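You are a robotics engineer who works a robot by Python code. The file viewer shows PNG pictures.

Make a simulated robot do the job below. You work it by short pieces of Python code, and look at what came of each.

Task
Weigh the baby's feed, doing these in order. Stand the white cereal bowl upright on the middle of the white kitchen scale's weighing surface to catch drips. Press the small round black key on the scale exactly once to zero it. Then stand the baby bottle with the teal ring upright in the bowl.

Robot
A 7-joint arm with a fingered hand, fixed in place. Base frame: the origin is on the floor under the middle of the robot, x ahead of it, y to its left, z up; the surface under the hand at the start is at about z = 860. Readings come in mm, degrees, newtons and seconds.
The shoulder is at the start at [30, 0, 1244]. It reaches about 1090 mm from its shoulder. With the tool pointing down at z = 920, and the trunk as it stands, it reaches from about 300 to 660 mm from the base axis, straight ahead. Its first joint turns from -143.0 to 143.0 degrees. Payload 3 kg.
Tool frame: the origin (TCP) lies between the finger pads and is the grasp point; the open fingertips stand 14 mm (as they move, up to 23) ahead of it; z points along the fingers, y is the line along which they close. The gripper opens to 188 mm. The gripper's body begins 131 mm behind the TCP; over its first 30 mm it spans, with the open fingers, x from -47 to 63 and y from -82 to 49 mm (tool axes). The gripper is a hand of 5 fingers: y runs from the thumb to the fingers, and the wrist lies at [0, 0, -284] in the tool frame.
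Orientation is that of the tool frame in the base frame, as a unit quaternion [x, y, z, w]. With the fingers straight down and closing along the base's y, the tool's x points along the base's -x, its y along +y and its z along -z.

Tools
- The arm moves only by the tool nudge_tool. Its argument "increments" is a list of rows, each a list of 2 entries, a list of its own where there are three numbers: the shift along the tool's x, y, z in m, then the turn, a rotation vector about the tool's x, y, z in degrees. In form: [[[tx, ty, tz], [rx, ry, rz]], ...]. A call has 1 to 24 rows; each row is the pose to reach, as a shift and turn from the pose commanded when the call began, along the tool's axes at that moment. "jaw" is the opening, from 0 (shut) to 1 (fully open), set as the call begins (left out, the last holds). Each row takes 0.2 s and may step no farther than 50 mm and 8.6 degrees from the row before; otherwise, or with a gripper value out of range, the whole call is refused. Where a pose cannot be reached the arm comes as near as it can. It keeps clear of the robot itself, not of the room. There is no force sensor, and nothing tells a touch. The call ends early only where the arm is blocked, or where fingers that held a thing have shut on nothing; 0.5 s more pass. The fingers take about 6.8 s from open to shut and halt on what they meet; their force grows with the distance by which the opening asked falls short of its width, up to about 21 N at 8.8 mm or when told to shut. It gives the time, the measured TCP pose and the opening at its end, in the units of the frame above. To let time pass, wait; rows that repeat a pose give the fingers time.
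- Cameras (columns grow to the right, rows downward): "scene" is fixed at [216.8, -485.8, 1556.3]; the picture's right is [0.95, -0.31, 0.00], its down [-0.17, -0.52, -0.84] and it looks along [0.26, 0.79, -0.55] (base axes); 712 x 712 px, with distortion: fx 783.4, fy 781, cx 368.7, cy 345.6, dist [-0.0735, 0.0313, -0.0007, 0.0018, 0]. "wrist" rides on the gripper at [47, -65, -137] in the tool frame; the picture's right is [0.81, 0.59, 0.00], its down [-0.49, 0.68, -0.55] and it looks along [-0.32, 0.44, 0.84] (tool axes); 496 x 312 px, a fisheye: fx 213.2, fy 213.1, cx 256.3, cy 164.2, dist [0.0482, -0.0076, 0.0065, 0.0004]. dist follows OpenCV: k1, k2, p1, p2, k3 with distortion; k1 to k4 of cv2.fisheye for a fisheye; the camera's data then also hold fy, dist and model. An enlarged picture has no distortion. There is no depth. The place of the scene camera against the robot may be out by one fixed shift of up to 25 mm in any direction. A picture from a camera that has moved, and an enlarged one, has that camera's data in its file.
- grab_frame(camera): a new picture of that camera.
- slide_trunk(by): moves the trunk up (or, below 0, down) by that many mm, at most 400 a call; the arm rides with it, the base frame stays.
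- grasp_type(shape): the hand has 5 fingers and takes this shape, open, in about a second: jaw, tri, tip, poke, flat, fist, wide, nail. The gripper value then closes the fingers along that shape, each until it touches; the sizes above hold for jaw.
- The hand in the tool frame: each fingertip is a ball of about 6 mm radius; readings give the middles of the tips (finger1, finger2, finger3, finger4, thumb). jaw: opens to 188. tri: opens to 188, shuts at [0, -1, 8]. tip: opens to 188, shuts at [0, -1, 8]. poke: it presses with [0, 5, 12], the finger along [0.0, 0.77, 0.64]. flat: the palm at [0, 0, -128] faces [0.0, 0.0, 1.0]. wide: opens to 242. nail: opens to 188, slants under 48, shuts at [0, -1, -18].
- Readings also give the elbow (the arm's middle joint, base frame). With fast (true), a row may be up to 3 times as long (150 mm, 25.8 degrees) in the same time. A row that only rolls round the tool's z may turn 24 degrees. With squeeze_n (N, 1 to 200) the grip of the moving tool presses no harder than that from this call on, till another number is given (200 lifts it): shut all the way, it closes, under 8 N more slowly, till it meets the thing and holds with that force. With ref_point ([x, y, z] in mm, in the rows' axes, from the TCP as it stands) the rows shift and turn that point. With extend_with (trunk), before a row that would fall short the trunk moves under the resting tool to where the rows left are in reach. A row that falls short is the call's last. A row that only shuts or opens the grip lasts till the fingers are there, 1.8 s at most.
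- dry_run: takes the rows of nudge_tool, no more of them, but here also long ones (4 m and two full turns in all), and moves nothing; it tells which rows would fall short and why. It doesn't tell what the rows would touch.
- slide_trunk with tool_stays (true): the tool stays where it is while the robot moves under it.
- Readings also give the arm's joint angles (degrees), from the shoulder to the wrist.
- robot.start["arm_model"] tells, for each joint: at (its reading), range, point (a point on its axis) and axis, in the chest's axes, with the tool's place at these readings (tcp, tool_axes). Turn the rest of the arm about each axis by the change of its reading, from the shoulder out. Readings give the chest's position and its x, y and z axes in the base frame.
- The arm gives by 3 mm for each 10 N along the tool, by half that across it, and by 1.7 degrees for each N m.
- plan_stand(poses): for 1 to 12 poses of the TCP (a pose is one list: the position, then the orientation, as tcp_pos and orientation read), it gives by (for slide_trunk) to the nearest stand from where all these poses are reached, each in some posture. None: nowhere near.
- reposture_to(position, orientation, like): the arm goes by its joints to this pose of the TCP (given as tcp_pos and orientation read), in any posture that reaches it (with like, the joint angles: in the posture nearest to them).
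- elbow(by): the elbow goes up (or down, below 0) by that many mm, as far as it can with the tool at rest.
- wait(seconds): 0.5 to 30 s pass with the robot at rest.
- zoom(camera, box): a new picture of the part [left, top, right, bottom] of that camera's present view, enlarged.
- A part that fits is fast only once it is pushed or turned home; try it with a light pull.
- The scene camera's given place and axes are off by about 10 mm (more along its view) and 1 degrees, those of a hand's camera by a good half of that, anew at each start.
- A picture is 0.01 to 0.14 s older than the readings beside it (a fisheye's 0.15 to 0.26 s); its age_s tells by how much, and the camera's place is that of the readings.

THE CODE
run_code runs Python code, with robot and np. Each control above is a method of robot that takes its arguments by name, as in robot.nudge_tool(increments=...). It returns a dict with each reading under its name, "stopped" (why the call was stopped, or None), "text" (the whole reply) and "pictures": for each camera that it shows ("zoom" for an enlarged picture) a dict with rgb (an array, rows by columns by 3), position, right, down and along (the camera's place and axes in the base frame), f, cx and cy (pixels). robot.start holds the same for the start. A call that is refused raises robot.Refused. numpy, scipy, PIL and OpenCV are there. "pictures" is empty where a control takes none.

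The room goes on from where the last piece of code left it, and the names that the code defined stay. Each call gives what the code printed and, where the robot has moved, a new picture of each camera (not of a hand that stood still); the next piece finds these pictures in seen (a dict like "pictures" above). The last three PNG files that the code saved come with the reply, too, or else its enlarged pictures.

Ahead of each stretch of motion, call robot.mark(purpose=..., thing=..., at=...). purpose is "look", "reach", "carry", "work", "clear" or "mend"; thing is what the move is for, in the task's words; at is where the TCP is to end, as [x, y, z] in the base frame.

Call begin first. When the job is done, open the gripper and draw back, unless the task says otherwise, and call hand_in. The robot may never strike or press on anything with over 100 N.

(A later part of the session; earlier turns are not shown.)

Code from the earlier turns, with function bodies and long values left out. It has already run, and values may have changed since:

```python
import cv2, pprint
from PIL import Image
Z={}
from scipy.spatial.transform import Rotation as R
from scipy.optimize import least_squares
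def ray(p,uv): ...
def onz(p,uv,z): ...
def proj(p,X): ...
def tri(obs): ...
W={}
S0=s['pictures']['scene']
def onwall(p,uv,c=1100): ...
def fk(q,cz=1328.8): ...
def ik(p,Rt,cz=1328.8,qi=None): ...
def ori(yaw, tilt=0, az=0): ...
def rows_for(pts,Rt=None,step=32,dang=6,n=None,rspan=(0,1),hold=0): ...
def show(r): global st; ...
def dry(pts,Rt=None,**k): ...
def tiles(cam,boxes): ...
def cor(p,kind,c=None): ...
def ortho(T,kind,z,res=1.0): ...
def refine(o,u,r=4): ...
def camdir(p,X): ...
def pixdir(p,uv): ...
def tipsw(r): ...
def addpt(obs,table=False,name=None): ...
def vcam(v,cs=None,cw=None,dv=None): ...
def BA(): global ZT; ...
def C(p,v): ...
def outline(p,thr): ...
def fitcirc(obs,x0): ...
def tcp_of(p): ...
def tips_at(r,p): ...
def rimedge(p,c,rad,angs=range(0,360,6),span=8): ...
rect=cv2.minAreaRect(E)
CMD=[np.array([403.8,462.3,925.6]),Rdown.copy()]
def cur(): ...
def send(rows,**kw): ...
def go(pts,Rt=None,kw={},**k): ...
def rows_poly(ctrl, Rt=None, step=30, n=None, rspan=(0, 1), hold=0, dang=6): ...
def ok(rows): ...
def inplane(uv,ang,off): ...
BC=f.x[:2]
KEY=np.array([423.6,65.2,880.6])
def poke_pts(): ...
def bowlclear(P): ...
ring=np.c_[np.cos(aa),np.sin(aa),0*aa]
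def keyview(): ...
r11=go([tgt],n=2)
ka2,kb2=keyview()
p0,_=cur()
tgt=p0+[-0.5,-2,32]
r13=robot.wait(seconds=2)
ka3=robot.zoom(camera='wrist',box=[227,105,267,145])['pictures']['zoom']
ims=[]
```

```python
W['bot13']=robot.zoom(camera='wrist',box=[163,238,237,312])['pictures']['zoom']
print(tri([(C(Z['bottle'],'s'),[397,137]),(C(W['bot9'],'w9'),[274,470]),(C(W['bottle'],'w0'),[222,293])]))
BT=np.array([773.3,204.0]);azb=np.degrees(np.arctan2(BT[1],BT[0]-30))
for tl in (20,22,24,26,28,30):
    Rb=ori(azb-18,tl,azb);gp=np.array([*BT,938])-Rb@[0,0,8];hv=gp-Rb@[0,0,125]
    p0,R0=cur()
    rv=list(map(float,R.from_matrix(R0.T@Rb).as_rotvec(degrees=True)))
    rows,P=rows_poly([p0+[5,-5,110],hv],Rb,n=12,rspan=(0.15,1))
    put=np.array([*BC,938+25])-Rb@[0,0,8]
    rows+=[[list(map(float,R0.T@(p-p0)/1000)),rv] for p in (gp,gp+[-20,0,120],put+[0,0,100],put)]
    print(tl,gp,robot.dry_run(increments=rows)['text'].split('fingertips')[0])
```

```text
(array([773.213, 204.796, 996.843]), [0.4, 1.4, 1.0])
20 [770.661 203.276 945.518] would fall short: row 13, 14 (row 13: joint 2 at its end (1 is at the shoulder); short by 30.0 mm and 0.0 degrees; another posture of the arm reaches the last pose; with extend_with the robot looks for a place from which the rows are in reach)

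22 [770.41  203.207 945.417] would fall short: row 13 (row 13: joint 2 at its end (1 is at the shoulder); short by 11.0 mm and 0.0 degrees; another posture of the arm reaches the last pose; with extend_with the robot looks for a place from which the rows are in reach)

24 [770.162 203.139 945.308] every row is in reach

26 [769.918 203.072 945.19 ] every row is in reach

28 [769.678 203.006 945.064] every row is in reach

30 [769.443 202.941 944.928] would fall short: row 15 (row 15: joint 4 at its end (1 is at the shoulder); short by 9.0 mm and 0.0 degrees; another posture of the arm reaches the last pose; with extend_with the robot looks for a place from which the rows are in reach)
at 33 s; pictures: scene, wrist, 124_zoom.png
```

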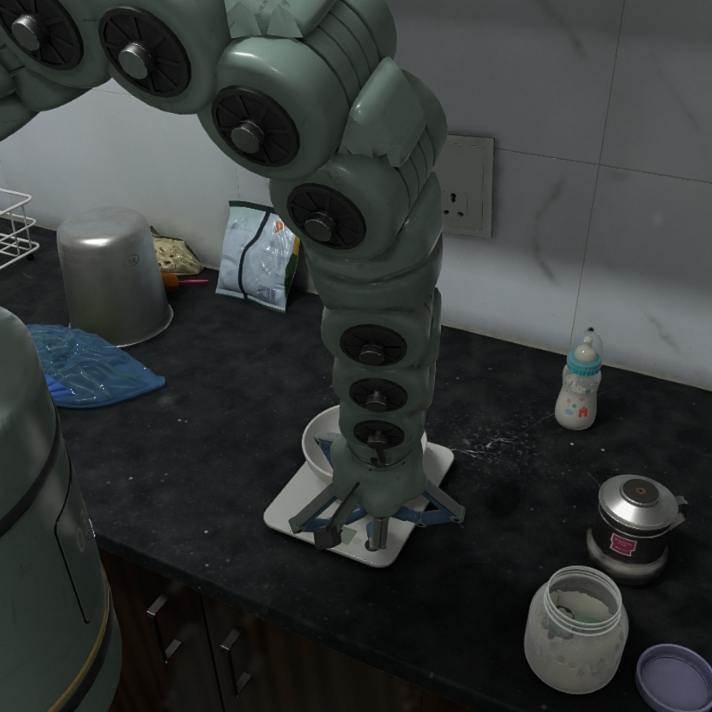

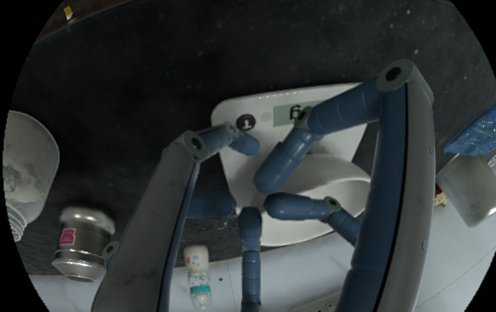

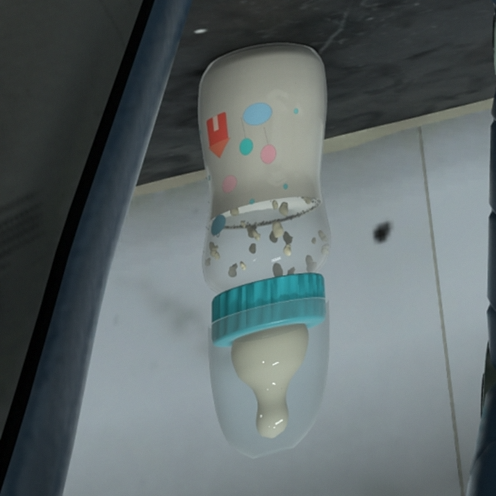

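```python
Rb=ori(azb-18,25,azb);gp=np.array([*BT,939])-Rb@[0,0,8];hv=gp-Rb@[0,0,120]
p0,R0=cur()
rows,P=rows_poly([p0+[5,-5,115],hv],Rb,step=36,rspan=(0.12,0.95))
cl=[bowlclear(poke_pts()@(R0@R.from_rotvec(rw[1],degrees=True).as_matrix()).T+p)-10 for rw,p in zip(rows,P)];print(np.round(cl),hv)
if min(cl)>12 and ok(rows):
    robot.mark(purpose='reach',thing='baby bottle with the teal ring',at=[float(x) for x in hv])
    r14=send(rows)
    if r14['stopped'] is None:
        r15=robot.grasp_type(shape='jaw');show(r15)
    Z['s15']=robot.zoom(camera='scene',box=[255,380,465,590])['pictures']['zoom']
    W['bot15']=robot.zoom(camera='wrist',box=[190,70,320,200])['pictures']['zoom']
```

```text
[ 24.  18.  18.  26.  40.  54.  69.  87. 107. 117. 130. 140. 147. 155.
 159.] [ 721.134  189.683 1055.007]
every row is in reach
fingertips at the last pose, as now bent (base frame): [[686.0, 179.0, 1095.0], [692.0, 197.0, 1100.0], [709.0, 195.0, 1107.0], [714.0, 177.0, 1107.0], [724.0, 190.0, 1048.0]]
{'stopped': None, 't': 36.9, 'tcp_pos': [718.6, 189.5, 1054.5], 'orientation': [0.024, 0.976, 0.062, 0.206], 'opening': 0.1, 'shape': 'poke', 'fingertips': [[15.2, -5.4, -50.9], [8.1, 13.1, -50.6], [-9.2, 12.6, -51.7], [-15.1, -5.4, -50.9], [0.3, -0.7, 8.0]], 'joint angles': [-21.8, 23.6, 5.0, 12.8, -3.1, 11.1, -73.5], 'elbow': [432.8, 113.8, 1466.0], "joints allow a turn about the tool's z of": [260.0, -120.0], 'trunk travel left (down, up)': [-352.0, 138.0], 'chest position': [-0.6, 0.5, 1328.9]}
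{'stopped': None, 't': 37.8, 'tcp_pos': [718.6, 189.5, 1054.4], 'orientation': [0.024, 0.976, 0.061, 0.206], 'opening': 176.4, 'shape': 'jaw', 'fingertips': [[95.2, -31.0, 7.5], [58.5, 80.7, 7.8], [-59.4, 81.0, 8.2], [-95.1, -30.9, 8.1], [-0.1, -98.9, 9.0]], 'joint angles': [-21.7, 23.5, 5.1, 12.9, -3.2, 10.9, -73.5], 'elbow': [431.0, 112.0, 1463.4], 'trunk travel left (down, up)': [-352.0, 138.0], 'chest position': [-0.5, 0.6, 1328.9]}
at 38 s; pictures: scene, wrist, 135_zoom.png, 136_zoom.png
```

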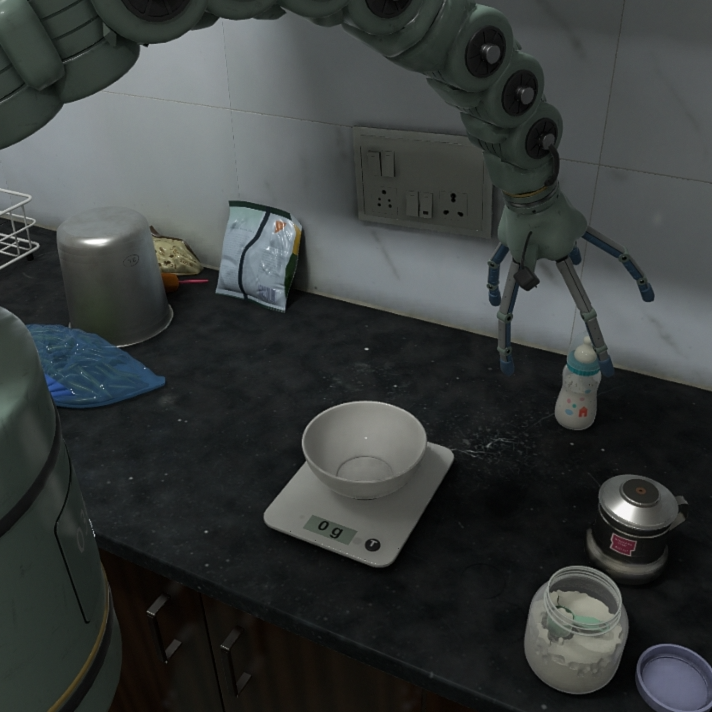

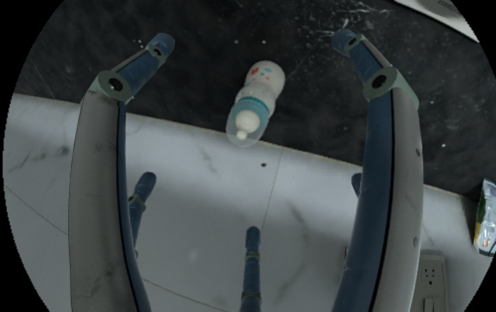

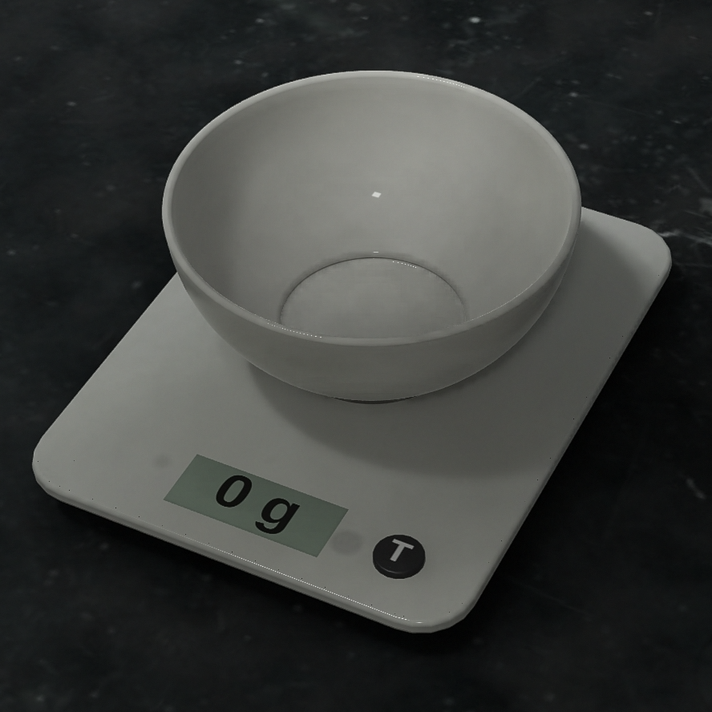

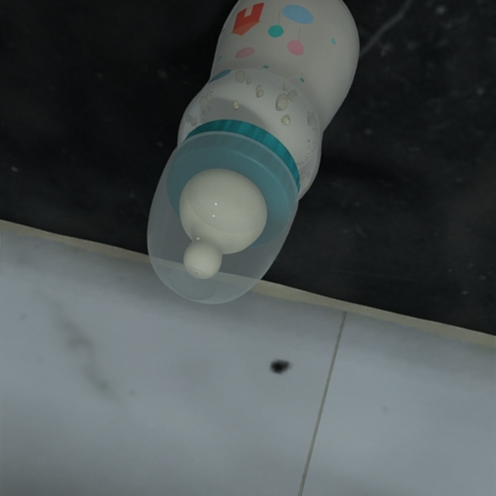

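```python
pb=C(W['bot15'],'w15');print(tcp_of(W['bot15'])[0],CMD[0])
print(tri([(C(Z['bottle'],'s'),[397,137]),(pb,[202,259])]),tri([(C(W['bot13'],'w13'),[272,422]),(pb,[202,259])]),onz(pb,[202,259],996))
ps=C(Z['s15'],'s')
er=rimedge(ps,[450,169,946.5],75,angs=range(0,150,5),span=5)
Pp=onz(ps,er,946.5)[:,:2];f=least_squares(lambda x:np.linalg.norm(Pp-x[:2],axis=1)-x[2],[450,168,75]);print('rim',f.x,abs(f.fun).max())
# inner floor circle, from the first views on the counter
fl2=np.array([[186,248],[250,187],[317,250],[252,310],[205,204],[297,205],[298,293],[205,292]])
fl1=np.array([[187,238],[260,166],[335,238],[262,309]])
fl0=np.array([[234,200],[290,151],[377,228],[323,279],[262,255]])
print('floor',fitcirc([(C(W['bowl2'],'w2'),fl2),(C(W['bowl1'],'w1'),fl1),(C(W['bowl'],'w0'),fl0),(C(Z['bowl'],'s'),np.array([[290,430],[330,408],[390,398],[440,404],[466,416]]))],[404,462,868,33]))
print('floor now',onz(ps,[[281,315],[305,278],[372,257],[440,277],[467,315]],886))
```

```text
[ 718.15   190.112 1055.182] [ 721.134  189.683 1055.007]
(array([774.277, 207.609, 993.673]), [1.0, 1.0]) (array([768.515, 203.086, 998.657]), [1.4, 1.4]) [[770.478 205.845 996.   ]]
rim [450.214 168.598  74.801] 0.32516209827247167
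floor (array([404.751, 463.454, 868.425,  35.111]), np.float64(0.4487744980389474))
floor now [[419.216 184.144 886.   ]
 [433.814 200.558 886.   ]
 [461.571 203.412 886.   ]
 [482.195 184.26  886.   ]
 [484.474 161.365 886.   ]]
at 38 s; pictures: none, as the robot has not moved
```

```python
BC=np.array([450.2,168.6]);BT=np.array([772.5,205.0]);gp=np.array([*BT,939])-Rb@[0,0,8]
rows,P=rows_for([gp],n=11)
if ok(rows):
    robot.mark(purpose='reach',thing='baby bottle with the teal ring',at=[float(x) for x in gp])
    r16=send(rows,jaw=0.5)
    Z['b16']=robot.zoom(camera='scene',box=[505,295,655,445])['pictures']['zoom']
    W['b16']=robot.zoom(camera='wrist',box=[155,70,355,270])['pictures']['zoom']
    print(tcp_of(W['b16'])[0],CMD[0],tips_at(r16,W['b16']))
```

```text
every row is in reach
fingertips at the last pose, as now bent (base frame): [[686.0, 181.0, 897.0], [720.0, 289.0, 927.0], [828.0, 281.0, 974.0], [859.0, 167.0, 974.0], [771.0, 106.0, 926.0]]
{'stopped': None, 't': 40.5, 'tcp_pos': [769.4, 202.7, 947.5], 'orientation': [0.024, 0.976, 0.062, 0.206], 'opening': 93.5, 'shape': 'jaw', 'fingertips': [[50.2, -16.9, 7.9], [30.2, 42.8, 9.0], [-30.8, 42.3, 8.1], [-50.8, -16.4, 7.4], [-0.1, -53.2, 7.1]], 'joint angles': [-19.8, 34.6, 3.0, 0.4, 2.5, 16.7, -74.1], 'elbow': [457.7, 124.0, 1312.1], "joints allow a turn about the tool's z of": [250.0, -100.0], 'trunk travel left (down, up)': [-352.0, 138.0], 'chest position': [-0.6, 0.5, 1328.9]}
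[769.466 204.145 948.226] [769.24  204.105 946.25 ] [[726.444 191.952 918.756]
 [746.486 249.778 933.581]
 [801.832 244.708 958.745]
 [818.513 184.984 959.697]
 [771.261 152.196 934.859]]
at 41 s; pictures: scene, wrist, 140_zoom.png, 141_zoom.png
```

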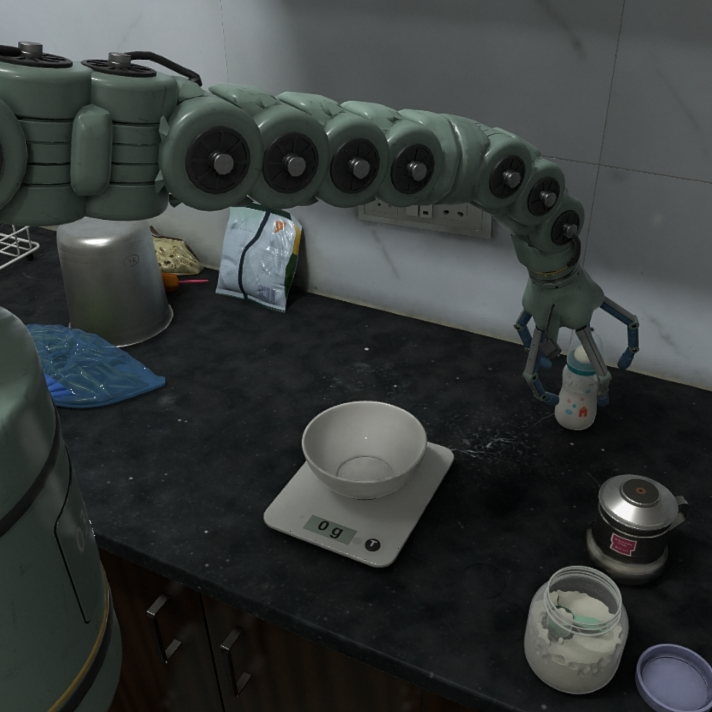

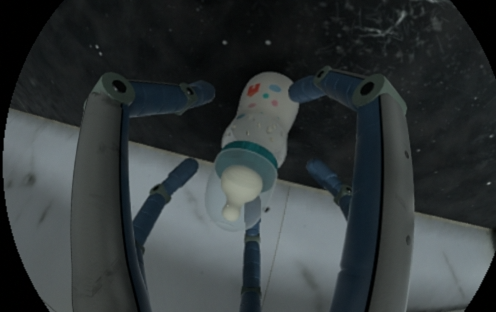

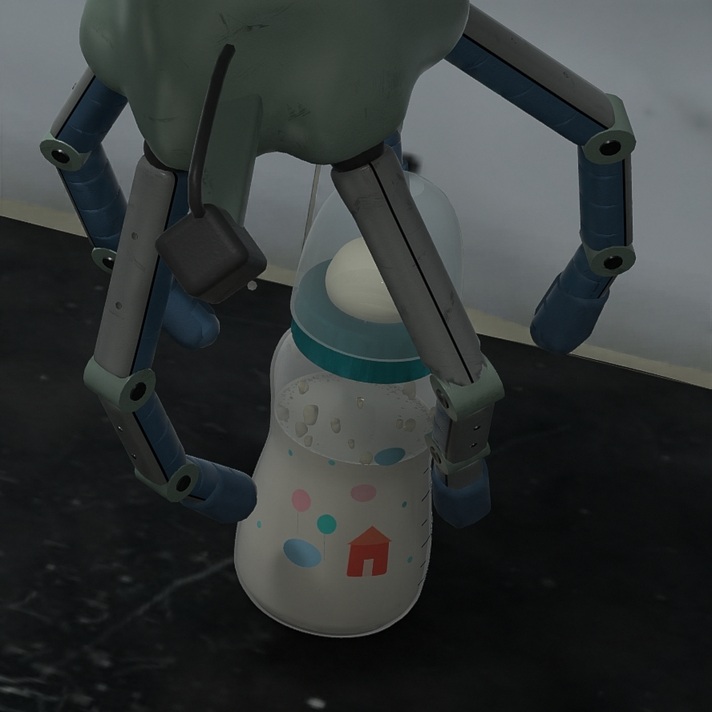

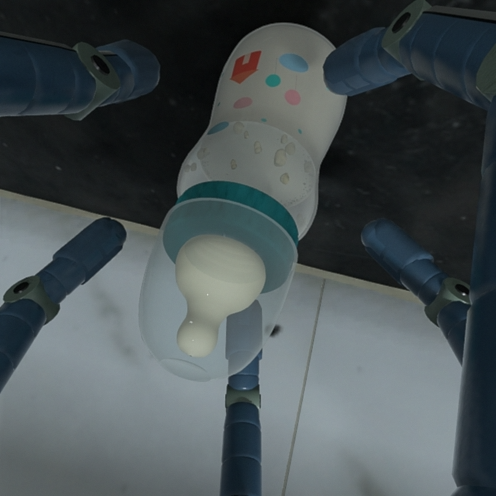

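```python
pb=C(W['b16'],'w16')
print('teat',onz(pb,[198,338],996),tri([(C(Z['bottle'],'s'),[397,137]),(pb,[198,338])]),tri([(C(W['bot15'],'w15'),[202,259]),(pb,[198,338])]))
print('green dot',tri([(C(Z['bottle'],'s'),[322,495]),(pb,[274,81])]),tri([(C(W['bot15'],'w15'),[275,31]),(pb,[274,81])]),tri([(C(W['bot13'],'w13'),[246,147]),(pb,[274,81])]))
tp=tips_at(r16,W['b16']);print('tips centre',tp.mean(0))
PROF=[(870,25),(885,25.8),(922,21.5),(942,24),(956,20.5),(963,21.3)]
ims=[]
for p,sc in ((pb,712/496),(C(Z['b16'],'s'),1)):
    im=(255*(cv2.resize(p['rgb'],(712,712))/255.)**0.6).astype(np.uint8)
    for z,rr in PROF:
        for u in proj(p,np.array([*BT,z])+rr*ring): cv2.circle(im,tuple(int(x*sc) for x in u),1,(255,255,0),-1)
    for u in proj(p,np.vstack([tp,[[*BT,996]]])): cv2.circle(im,tuple(int(x*sc) for x in u),2,(255,0,0),-1)
    ims.append(im)
Image.fromarray(np.hstack(ims)).save('a.png')
```

```text
teat [[772.482 206.63  996.   ]] (array([775.172, 208.209, 994.493]), [0.4, 0.4]) (array([769.601, 204.97 , 997.155]), [0.3, 0.3])
green dot (array([757.661, 189.587, 901.669]), [0.6, 0.6]) (array([749.273, 185.221, 912.892]), [0.6, 0.6]) (array([754.865, 186.957, 905.709]), [1.1, 1.1])
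tips centre [772.907 204.724 941.128]
at 41 s; pictures: a.png
```

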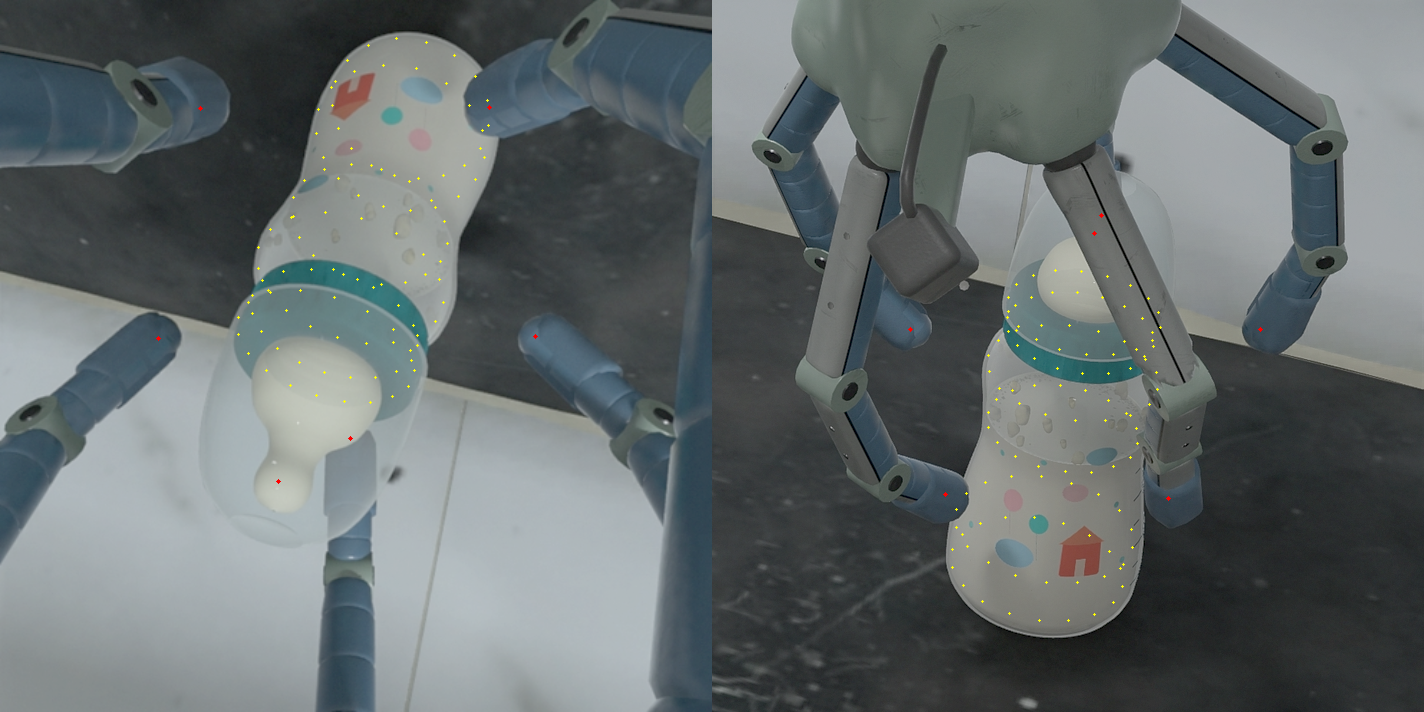

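```python
tgt=cur()[0]+[0.3,1.5,-2]
robot.mark(purpose='reach',thing='baby bottle with the teal ring',at=[float(x) for x in tgt])
r17=go([tgt],n=2,hold=9,kw=dict(jaw=0,squeeze_n=11))
Z['b17']=robot.zoom(camera='scene',box=[505,295,655,445])['pictures']['zoom']
W['b17']=robot.zoom(camera='wrist',box=[155,70,355,270])['pictures']['zoom']
print(tcp_of(W['b17'])[0],CMD[0],tips_at(r17,W['b17']))
```

```text
{'stopped': None, 't': 42.8, 'tcp_pos': [769.0, 204.6, 943.6], 'orientation': [0.024, 0.976, 0.062, 0.206], 'opening': 43.5, 'shape': 'jaw', 'fingertips': [[27.8, -9.1, 6.8], [15.4, 23.2, 8.3], [-16.1, 21.5, 6.8], [-25.6, -8.0, 7.4], [0.3, -27.7, 7.4]], 'joint angles': [-19.9, 34.8, 3.0, 0.1, 2.4, 16.8, -73.9], 'elbow': [453.1, 125.1, 1309.5], "joints allow a turn about the tool's z of": [250.0, -100.0], 'trunk travel left (down, up)': [-352.0, 138.0], 'chest position': [-0.5, 0.6, 1328.9]}
[769.182 206.245 945.148] [769.54  205.605 944.25 ] [[746.294 199.997 926.736]
 [758.969 231.276 934.497]
 [787.137 227.131 948.163]
 [795.403 197.262 947.566]
 [771.27  179.621 934.711]]
at 43 s; pictures: scene, wrist, 144_zoom.png, 145_zoom.png
```

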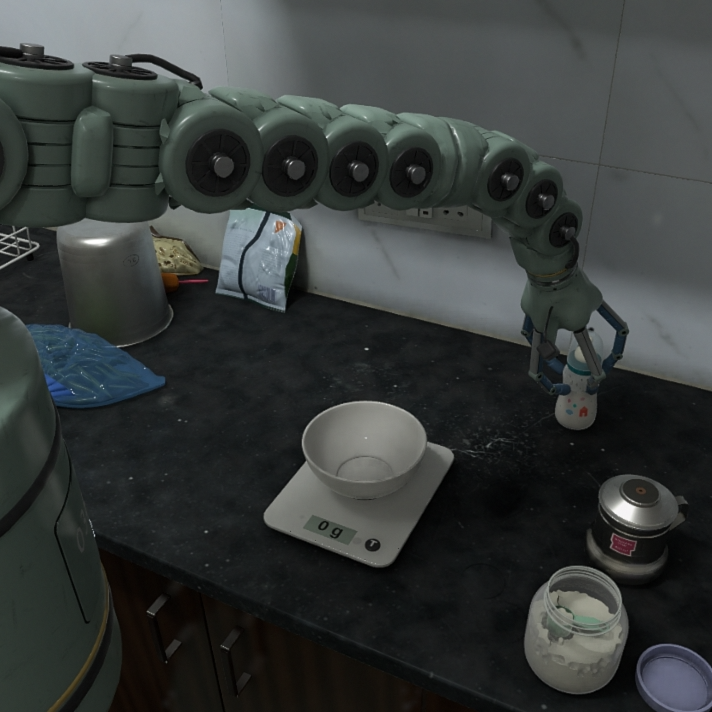

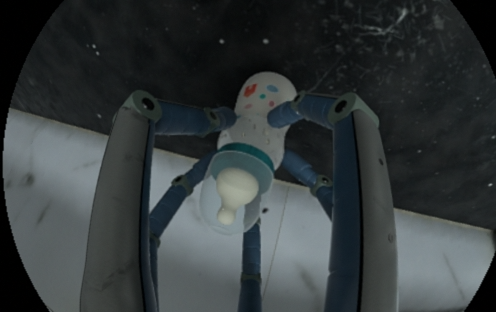

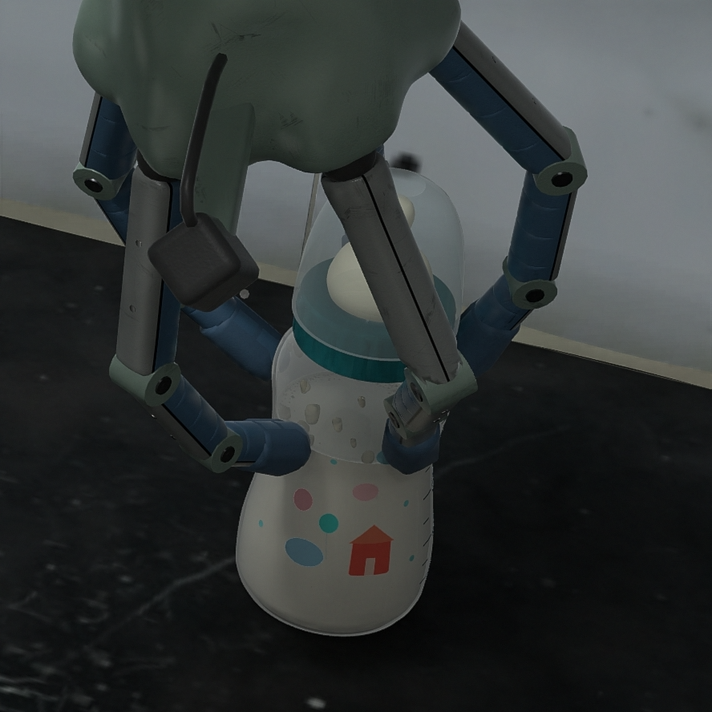

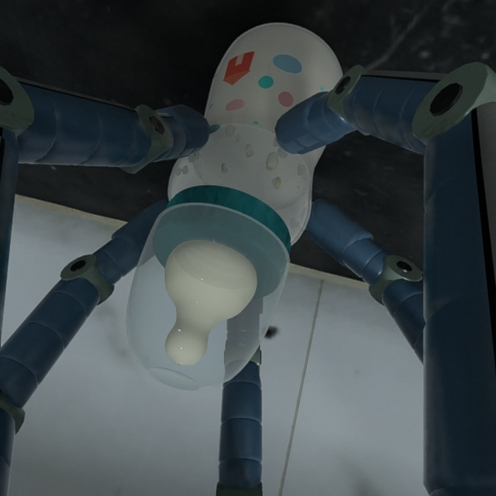

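```python
p0,_=cur();OFF=np.array([773.3,206.4,ZT])-p0
put=np.array([*BC,886.3])-OFF;print(put)
rows,P=rows_poly([p0+[-8,0,105],[put[0]+90,put[1]+10,1066],[put[0],put[1],1066],[put[0],put[1],1008]],step=30)
cl=[bowlclear(p+OFF+26*ring) for p in P];print(np.c_[P,cl])
if min(cl)>15 and ok(rows):
    robot.mark(purpose='carry',thing='baby bottle with the teal ring',at=[float(x) for x in put])
    r18=send(rows)
    Z['b18']=robot.zoom(camera='scene',box=[255,310,475,530])['pictures']['zoom']
    W['b18']=robot.zoom(camera='wrist',box=[155,70,355,270])['pictures']['zoom']
    print(tcp_of(W['b18'])[0],CMD[0])
```

```text
[446.44  167.805 969.891]
[[ 768.908  205.59   950.978  236.741]
 [ 767.276  205.494  962.235  232.157]
 [ 763.756  205.2    977.301  224.871]
 [ 757.032  204.533  995.118  214.738]
 [ 745.522  203.282 1013.955  200.987]
 [ 728.116  201.284 1031.299  182.867]
 [ 705.209  198.566 1044.759  160.511]
 [ 678.481  195.328 1053.38   134.984]
 [ 649.684  191.791 1057.572  107.563]
 [ 620.131  188.151 1059.713   79.975]
 [ 590.565  184.535 1061.703   54.676]
 [ 561.49   181.011 1063.46    35.253]
 [ 533.412  177.655 1064.879   32.3  ]
 [ 506.836  174.549 1065.803   33.215]
 [ 482.305  171.79  1065.333   34.542]
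 [ 462.421  169.581 1056.531   39.153]
 [ 451.742  168.394 1040.984   42.528]
 [ 447.744  167.95  1026.068   44.663]
 [ 446.602  167.823 1014.755   39.969]
 [ 446.44   167.805 1008.      35.863]]
every row is in reach
fingertips at the last pose, as now bent (base frame): [[425.0, 161.0, 990.0], [436.0, 192.0, 997.0], [464.0, 189.0, 1011.0], [473.0, 157.0, 1010.0], [449.0, 140.0, 998.0]]
{'stopped': None, 't': 47.3, 'tcp_pos': [447.1, 166.5, 1009.1], 'orientation': [0.024, 0.976, 0.062, 0.207], 'opening': 43.9, 'shape': 'jaw', 'fingertips': [[27.8, -9.1, 6.8], [15.4, 23.2, 8.3], [-16.1, 21.5, 6.8], [-26.0, -7.6, 7.7], [0.3, -27.7, 7.4]], 'joint angles': [-24.6, 15.0, -4.2, 34.9, 2.0, -9.7, -57.4], 'elbow': [311.5, 150.2, 1497.8], "joints allow a turn about the tool's z of": [320.0, -190.0], 'trunk travel left (down, up)': [-352.0, 138.0], 'chest position': [-0.4, 0.6, 1329.0]}
[ 448.994  167.842 1007.976] [ 446.44   167.805 1008.   ]
at 47 s; pictures: scene, wrist, 149_zoom.png, 150_zoom.png
```

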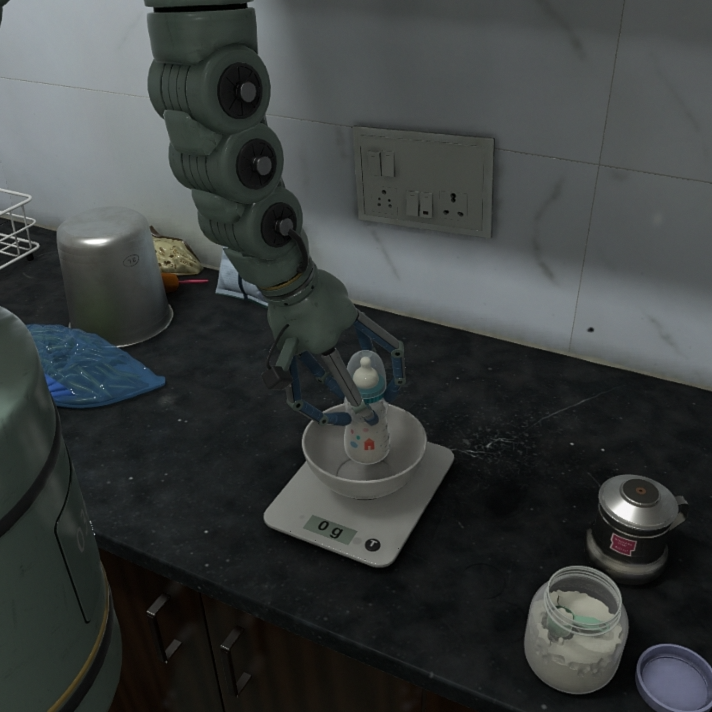

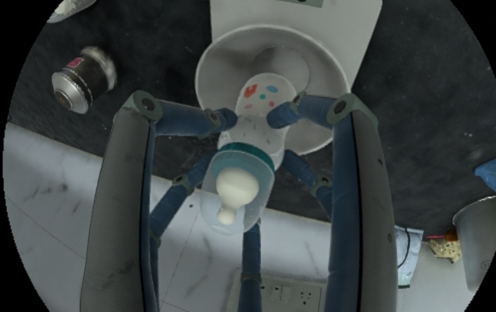

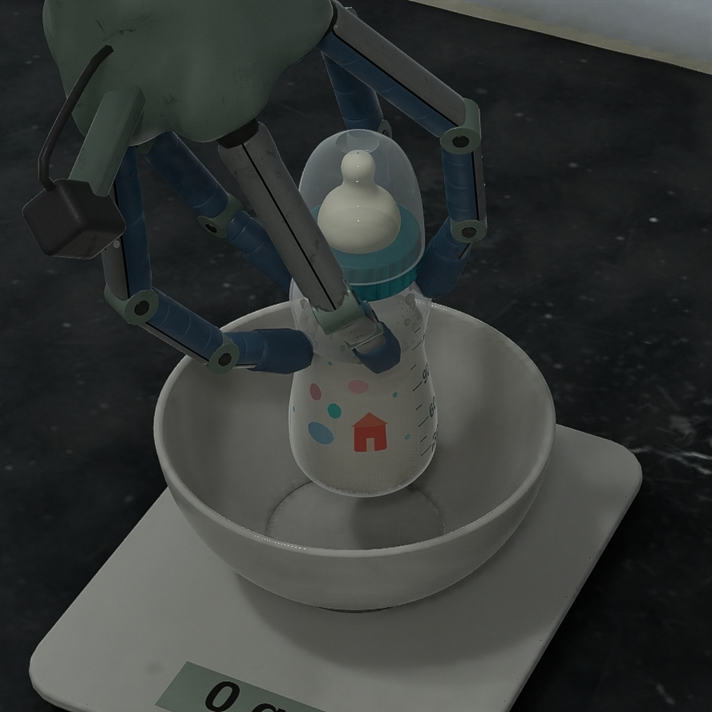

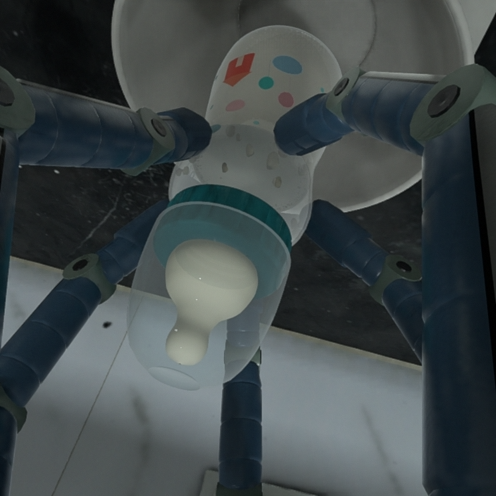

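```python
ps=C(Z['b18'],'s');pw=C(W['b18'],'w18')
te=tri([(ps,[357,166]),(pw,[186,346])]);gd=tri([(ps,[334,411]),(pw,[266,83])]);print(te,gd,te[0]-gd[0])
print('before',np.array([775.172,208.209,994.493])-[757.661,189.587,901.669])
print('base from scene',onz(ps,[[289,440],[438,440]],940),onz(ps,[[366,498]],927))
im=(255*(ps['rgb']/255.)**0.6).astype(np.uint8)
dz=1008-944.25
for z,rr in PROF:
    for u in proj(ps,np.array([*BC,z+dz])+rr*ring): cv2.circle(im,tuple(int(x) for x in u),1,(255,255,0),-1)
for u in proj(ps,[[*BC,996+dz]]): cv2.circle(im,tuple(int(x) for x in u),2,(255,0,0),-1)
Image.fromarray(im).save('a.png')
```

```text
(array([ 450.463,  166.405, 1060.532]), [0.2, 0.2]) (array([435.611, 149.817, 967.627]), [0.0, 0.0]) [14.851 16.588 92.904]
before [17.511 18.622 92.824]
base from scene [[424.672 170.644 940.   ]
 [476.987 152.378 940.   ]] [[445.982 144.764 927.   ]]
at 47 s; pictures: a.png
```

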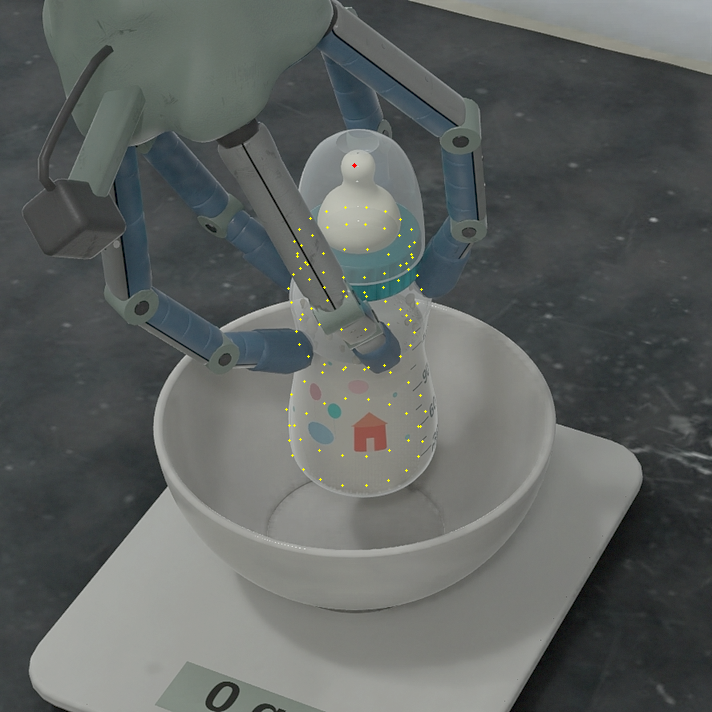

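```python
tgt=put+[-2,0.5,-1.2]
robot.mark(purpose='carry',thing='baby bottle with the teal ring',at=[float(x) for x in tgt])
r19=send(rows_poly([tgt],n=7)[0])
Z['b19']=robot.zoom(camera='scene',box=[255,345,475,565])['pictures']['zoom']
W['b19']=robot.zoom(camera='wrist',box=[155,70,355,270])['pictures']['zoom']
print(tcp_of(W['b19'])[0],CMD[0])
```

```text
{'stopped': None, 't': 49.2, 'tcp_pos': [445.1, 167.4, 971.6], 'orientation': [0.024, 0.976, 0.062, 0.207], 'opening': 44.2, 'shape': 'jaw', 'fingertips': [[27.8, -9.1, 6.8], [15.4, 23.2, 8.3], [-16.1, 21.5, 6.8], [-25.7, -7.9, 6.9], [0.3, -27.7, 7.4]], 'joint angles': [-24.6, 17.6, -4.8, 34.4, 3.1, -11.5, -56.6], 'elbow': [320.8, 161.4, 1458.7], "joints allow a turn about the tool's z of": [310.0, -190.0], 'trunk travel left (down, up)': [-352.0, 138.0], 'chest position': [-0.5, 0.7, 1329.1]}
[445.734 168.187 968.931] [444.44  168.305 968.691]
at 49 s; pictures: scene, wrist, 153_zoom.png, 154_zoom.png
```

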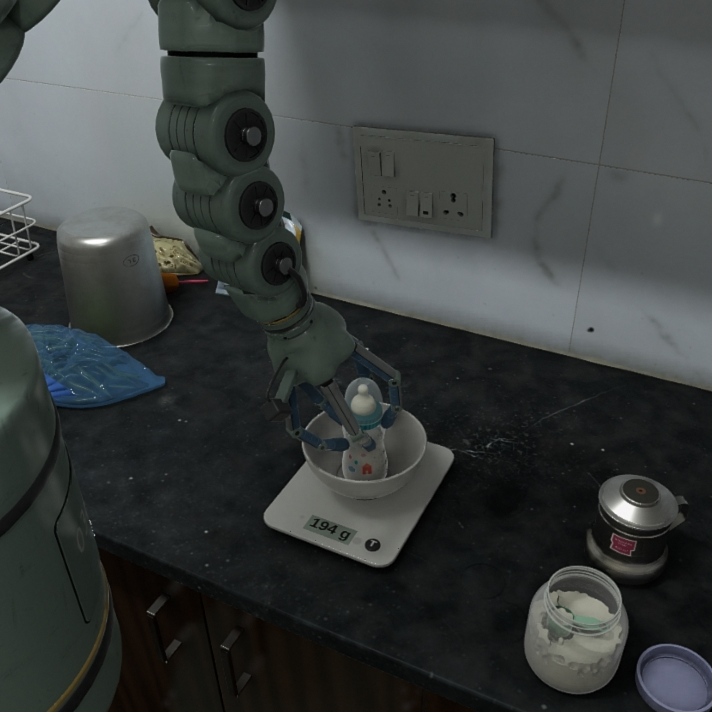

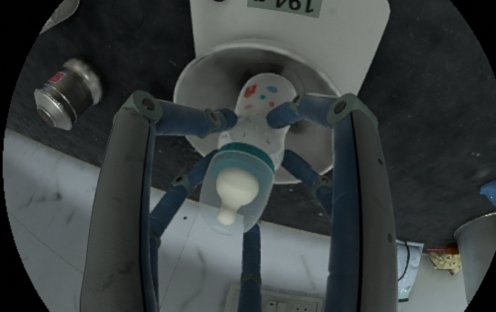

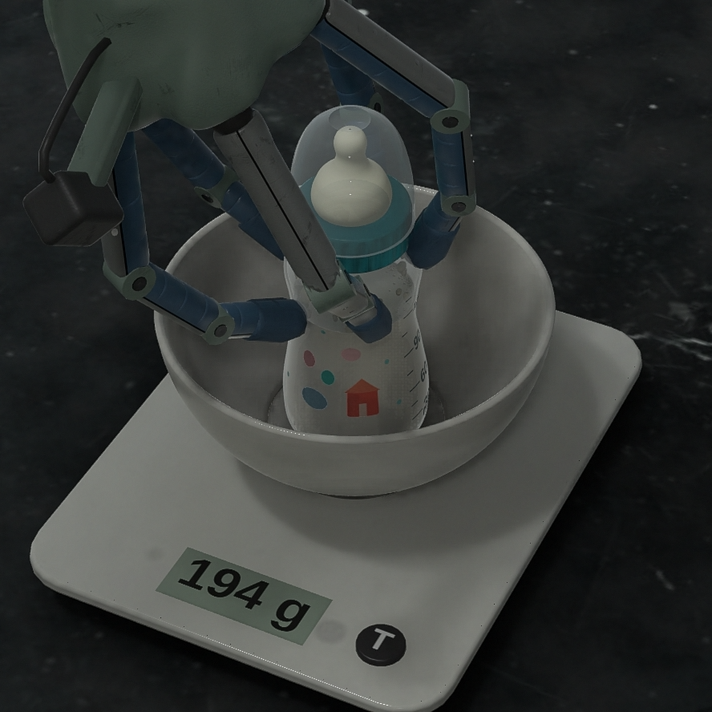

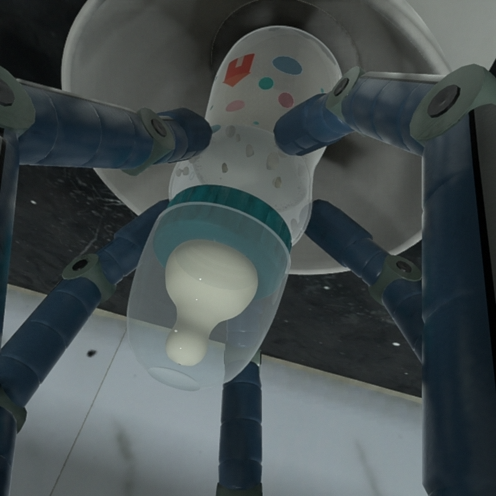

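```python
def knuck(zp,wp,uv,ang,off):
    t,Rt=tcp_of(wp);pz=C(zp,'s')
    u=Rt@np.array([np.cos(np.radians(ang)),np.sin(np.radians(ang)),0]);n=np.cross(u,Rt[:,2])
    if n@(pz['position']-t)<0:n=-n
    d=ray(pz,uv)[0];X=pz['position']+d*((t+n*off-pz['position'])@n)/(d@n)
    return np.array([(X-t)@u,(X-t)@Rt[:,2]])
A=np.array([[39,-130],knuck(Z['b19'],W['b19'],(139,284),-18,8),knuck(Z['b19'],W['b19'],(221,329),-18,7),[28.5,7.5]])
B=np.array([[39,-130],knuck(Z['b16'],W['b16'],(138,391),-18,8),knuck(Z['b16'],W['b16'],(184,482),-18,7),[53,8]])
print(A,B)
def jaw_pts(op):
    ch=A+(B-A)*(op-44)/(93.5-44);out=[]
    for a in (-90,-18,54,126,198):
        u=np.array([np.cos(np.radians(a)),np.sin(np.radians(a)),0]);c=[r*u+[0,0,z] for r,z in ch]
        for a_,b_ in zip(c,c[1:]): out+=list(np.linspace(a_,b_,14))
    return np.array(out)
bp=np.array([[26,870],[26.5,885],[22,922],[24.5,942],[21,956],[22,963],[21,985],[16,1000],[8,1008],[0,1009]])+[0,25.6];bp=np.vstack([np.linspace(a,b,10) for a,b in zip(bp,bp[1:])])
def botclear(P):
    rz=np.c_[np.linalg.norm(P[:,:2]-BC,axis=1),P[:,2]];return np.linalg.norm(rz[:,None]-bp,axis=2).min()
t19=tcp_of(W['b19'])[0]
for op in (44,60,66,72,80,90):
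    print(op,[(round(bowlclear(jaw_pts(op)@Rb.T+t19+[0,0,dz])-8.5),round(botclear(jaw_pts(op)@Rb.T+t19+[0,0,dz])-6.5)) for dz in (0,5,15,30,50,80)])
```

```text
[[  39.    -130.   ]
 [  66.17   -69.963]
 [  52.604  -23.348]
 [  28.5      7.5  ]] [[  39.    -130.   ]
 [  75.937  -72.472]
 [  70.715  -23.714]
 [  53.       8.   ]]
44 [(13, -5), (18, -3), (27, -4), (40, -2), (58, -1), (85, 5)]
60 [(9, 3), (13, 4), (22, 4), (35, 5), (52, 6), (78, 11)]
66 [(7, 6), (11, 7), (20, 7), (33, 7), (50, 9), (76, 13)]
72 [(5, 9), (9, 10), (18, 9), (30, 10), (47, 11), (74, 15)]
80 [(2, 13), (6, 14), (15, 13), (27, 13), (44, 15), (71, 18)]
90 [(-1, 18), (3, 19), (11, 18), (23, 17), (40, 19), (67, 22)]
at 49 s; pictures: none, as the robot has not moved
```

```python
p0,_=cur();end=np.array([395,160,1160.])
rows,P=rows_poly([p0+[0,0,70],p0+[0,0,140],end],ori(azb-18,8,azb),n=14,rspan=(0.4,1));print(P)
if ok(rows):
    robot.mark(purpose='clear',thing='baby bottle with the teal ring',at=[float(x) for x in end])
    r20=send([[[0,0,0],[0,0,0]]],jaw=0.34)
    if r20['opening']>60 and r20['stopped'] is None:
        r21=send(rows,jaw=1)
    Z['end']=robot.zoom(camera='scene',box=[250,355,470,575])['pictures']['zoom']
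    W['end']=robot.zoom(camera='wrist',box=[155,40,325,210])['pictures']['zoom']
```

```text
[[ 444.44   168.305  974.063]
 [ 444.44   168.305  983.78 ]
 [ 444.44   168.305  997.119]
 [ 444.44   168.305 1013.355]
 [ 444.44   168.305 1031.764]
 [ 444.44   168.305 1051.622]
 [ 444.44   168.305 1072.203]
 [ 441.278  167.774 1092.435]
 [ 433.325  166.438 1110.547]
 [ 423.567  164.799 1126.059]
 [ 413.792  163.157 1138.915]
 [ 405.192  161.712 1149.007]
 [ 398.677  160.618 1156.133]
 [ 395.     160.    1160.   ]]
every row is in reach
fingertips at the last pose, as now bent (base frame): [[369.0, 152.0, 1149.0], [381.0, 183.0, 1151.0], [413.0, 180.0, 1156.0], [421.0, 150.0, 1156.0], [395.0, 131.0, 1152.0]]
{'stopped': None, 't': 50.4, 'tcp_pos': [445.0, 166.2, 968.9], 'orientation': [0.024, 0.976, 0.062, 0.207], 'opening': 63.8, 'shape': 'jaw', 'fingertips': [[36.5, -12.1, 8.1], [22.0, 30.2, 8.7], [-22.7, 30.8, 7.6], [-35.4, -11.6, 7.1], [0.7, -38.1, 8.3]], 'joint angles': [-24.6, 17.7, -4.8, 34.4, 3.1, -11.6, -56.6], 'elbow': [325.0, 164.1, 1460.5], "joints allow a turn about the tool's z of": [310.0, -190.0], 'trunk travel left (down, up)': [-352.0, 138.0], 'chest position': [-0.5, 0.6, 1329.0]}
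{'stopped': None, 't': 53.7, 'tcp_pos': [394.5, 158.5, 1160.2], 'orientation': [0.024, 0.997, 0.022, 0.071], 'opening': 187.0, 'shape': 'jaw', 'fingertips': [[96.0, -30.7, 7.7], [58.7, 80.4, 8.4], [-58.8, 81.0, 8.3], [-95.1, -30.3, 8.4], [0.1, -100.0, 7.2]], 'joint angles': [-24.9, 6.2, 0.4, 31.1, -4.5, 9.5, -58.8], 'elbow': [249.1, 99.9, 1646.9], "joints allow a turn about the tool's z of": [280.0, -150.0], 'trunk travel left (down, up)': [-352.0, 138.0], 'chest position': [-0.2, 0.7, 1329.0]}
at 54 s; pictures: scene, wrist, 159_zoom.png, 160_zoom.png
```

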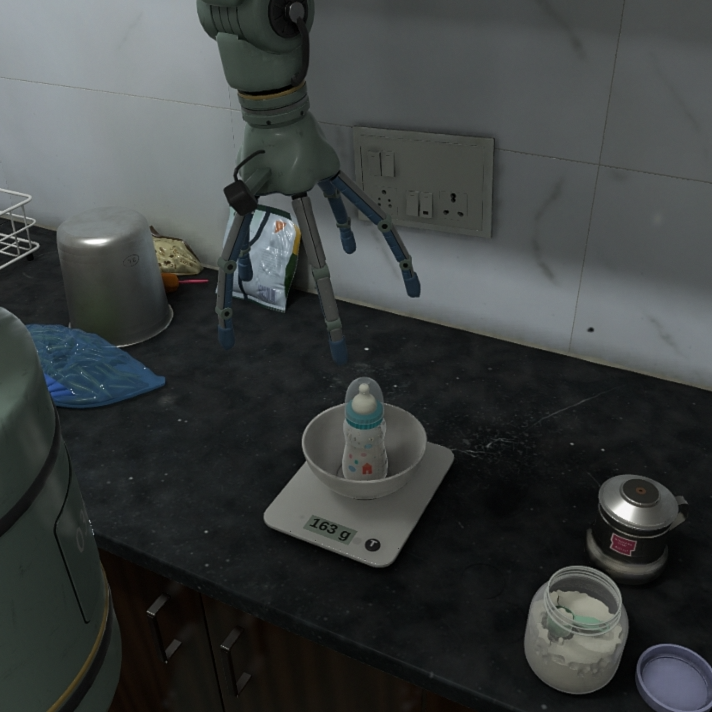

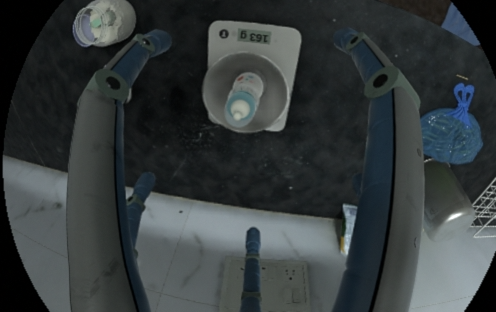

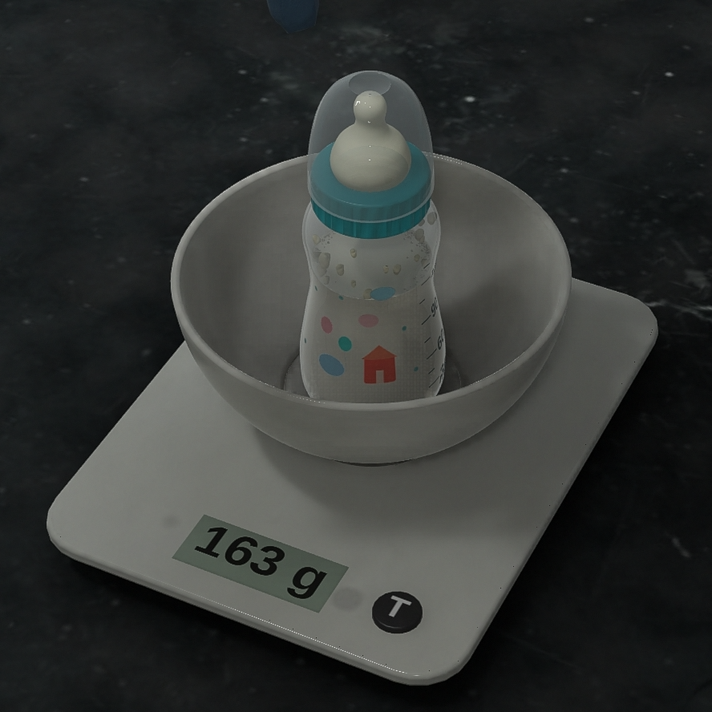

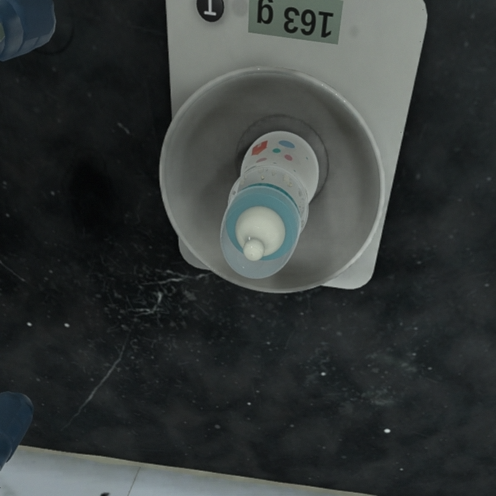

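```python
ps=C(Z['end'],'s');pw=C(W['end'],'we')
print('teat',tri([(ps,[369,107]),(pw,[253,249])]))
er=rimedge(ps,[450,169,946.5],75,angs=list(range(0,50,5))+list(range(105,165,5)),span=5)
Pp=onz(ps,er,946.5)[:,:2];f=least_squares(lambda x:np.linalg.norm(Pp-x[:2],axis=1)-x[2],[450,168,75]);print('bowl',f.x,'scale centre',rect[0],np.linalg.norm(f.x[:2]-rect[0]))
Image.fromarray(np.hstack([S0['rgb'],robot.grab_frame(camera='scene')['pictures']['scene']['rgb']])).save('a.png')
```

```text
teat (array([ 450.017,  170.29 , 1020.882]), [0.2, 0.2])
bowl [450.151 168.43   74.973] scale centre (445.0933837890625, 163.22650146484375) 7.256829244644038
at 54 s; pictures: a.png
```

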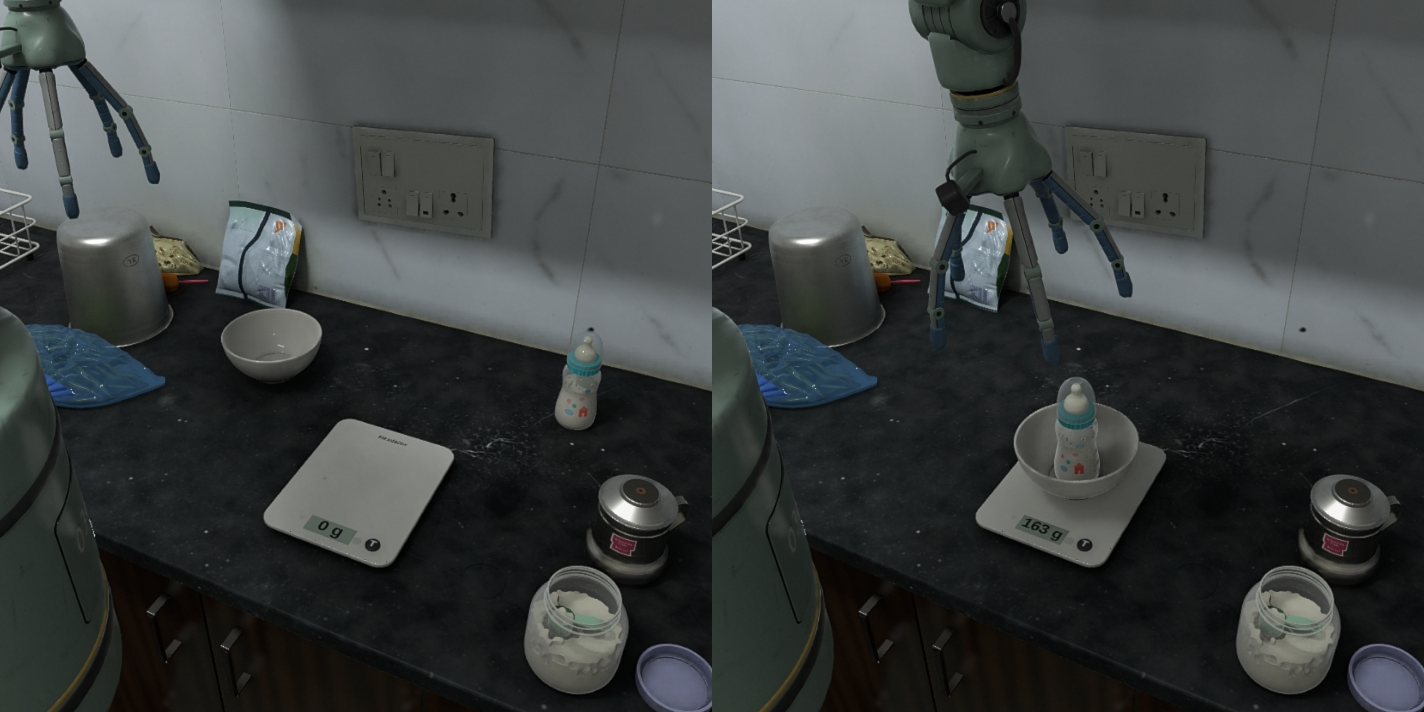

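Request:
hand_in()

```text
Handed in.
```

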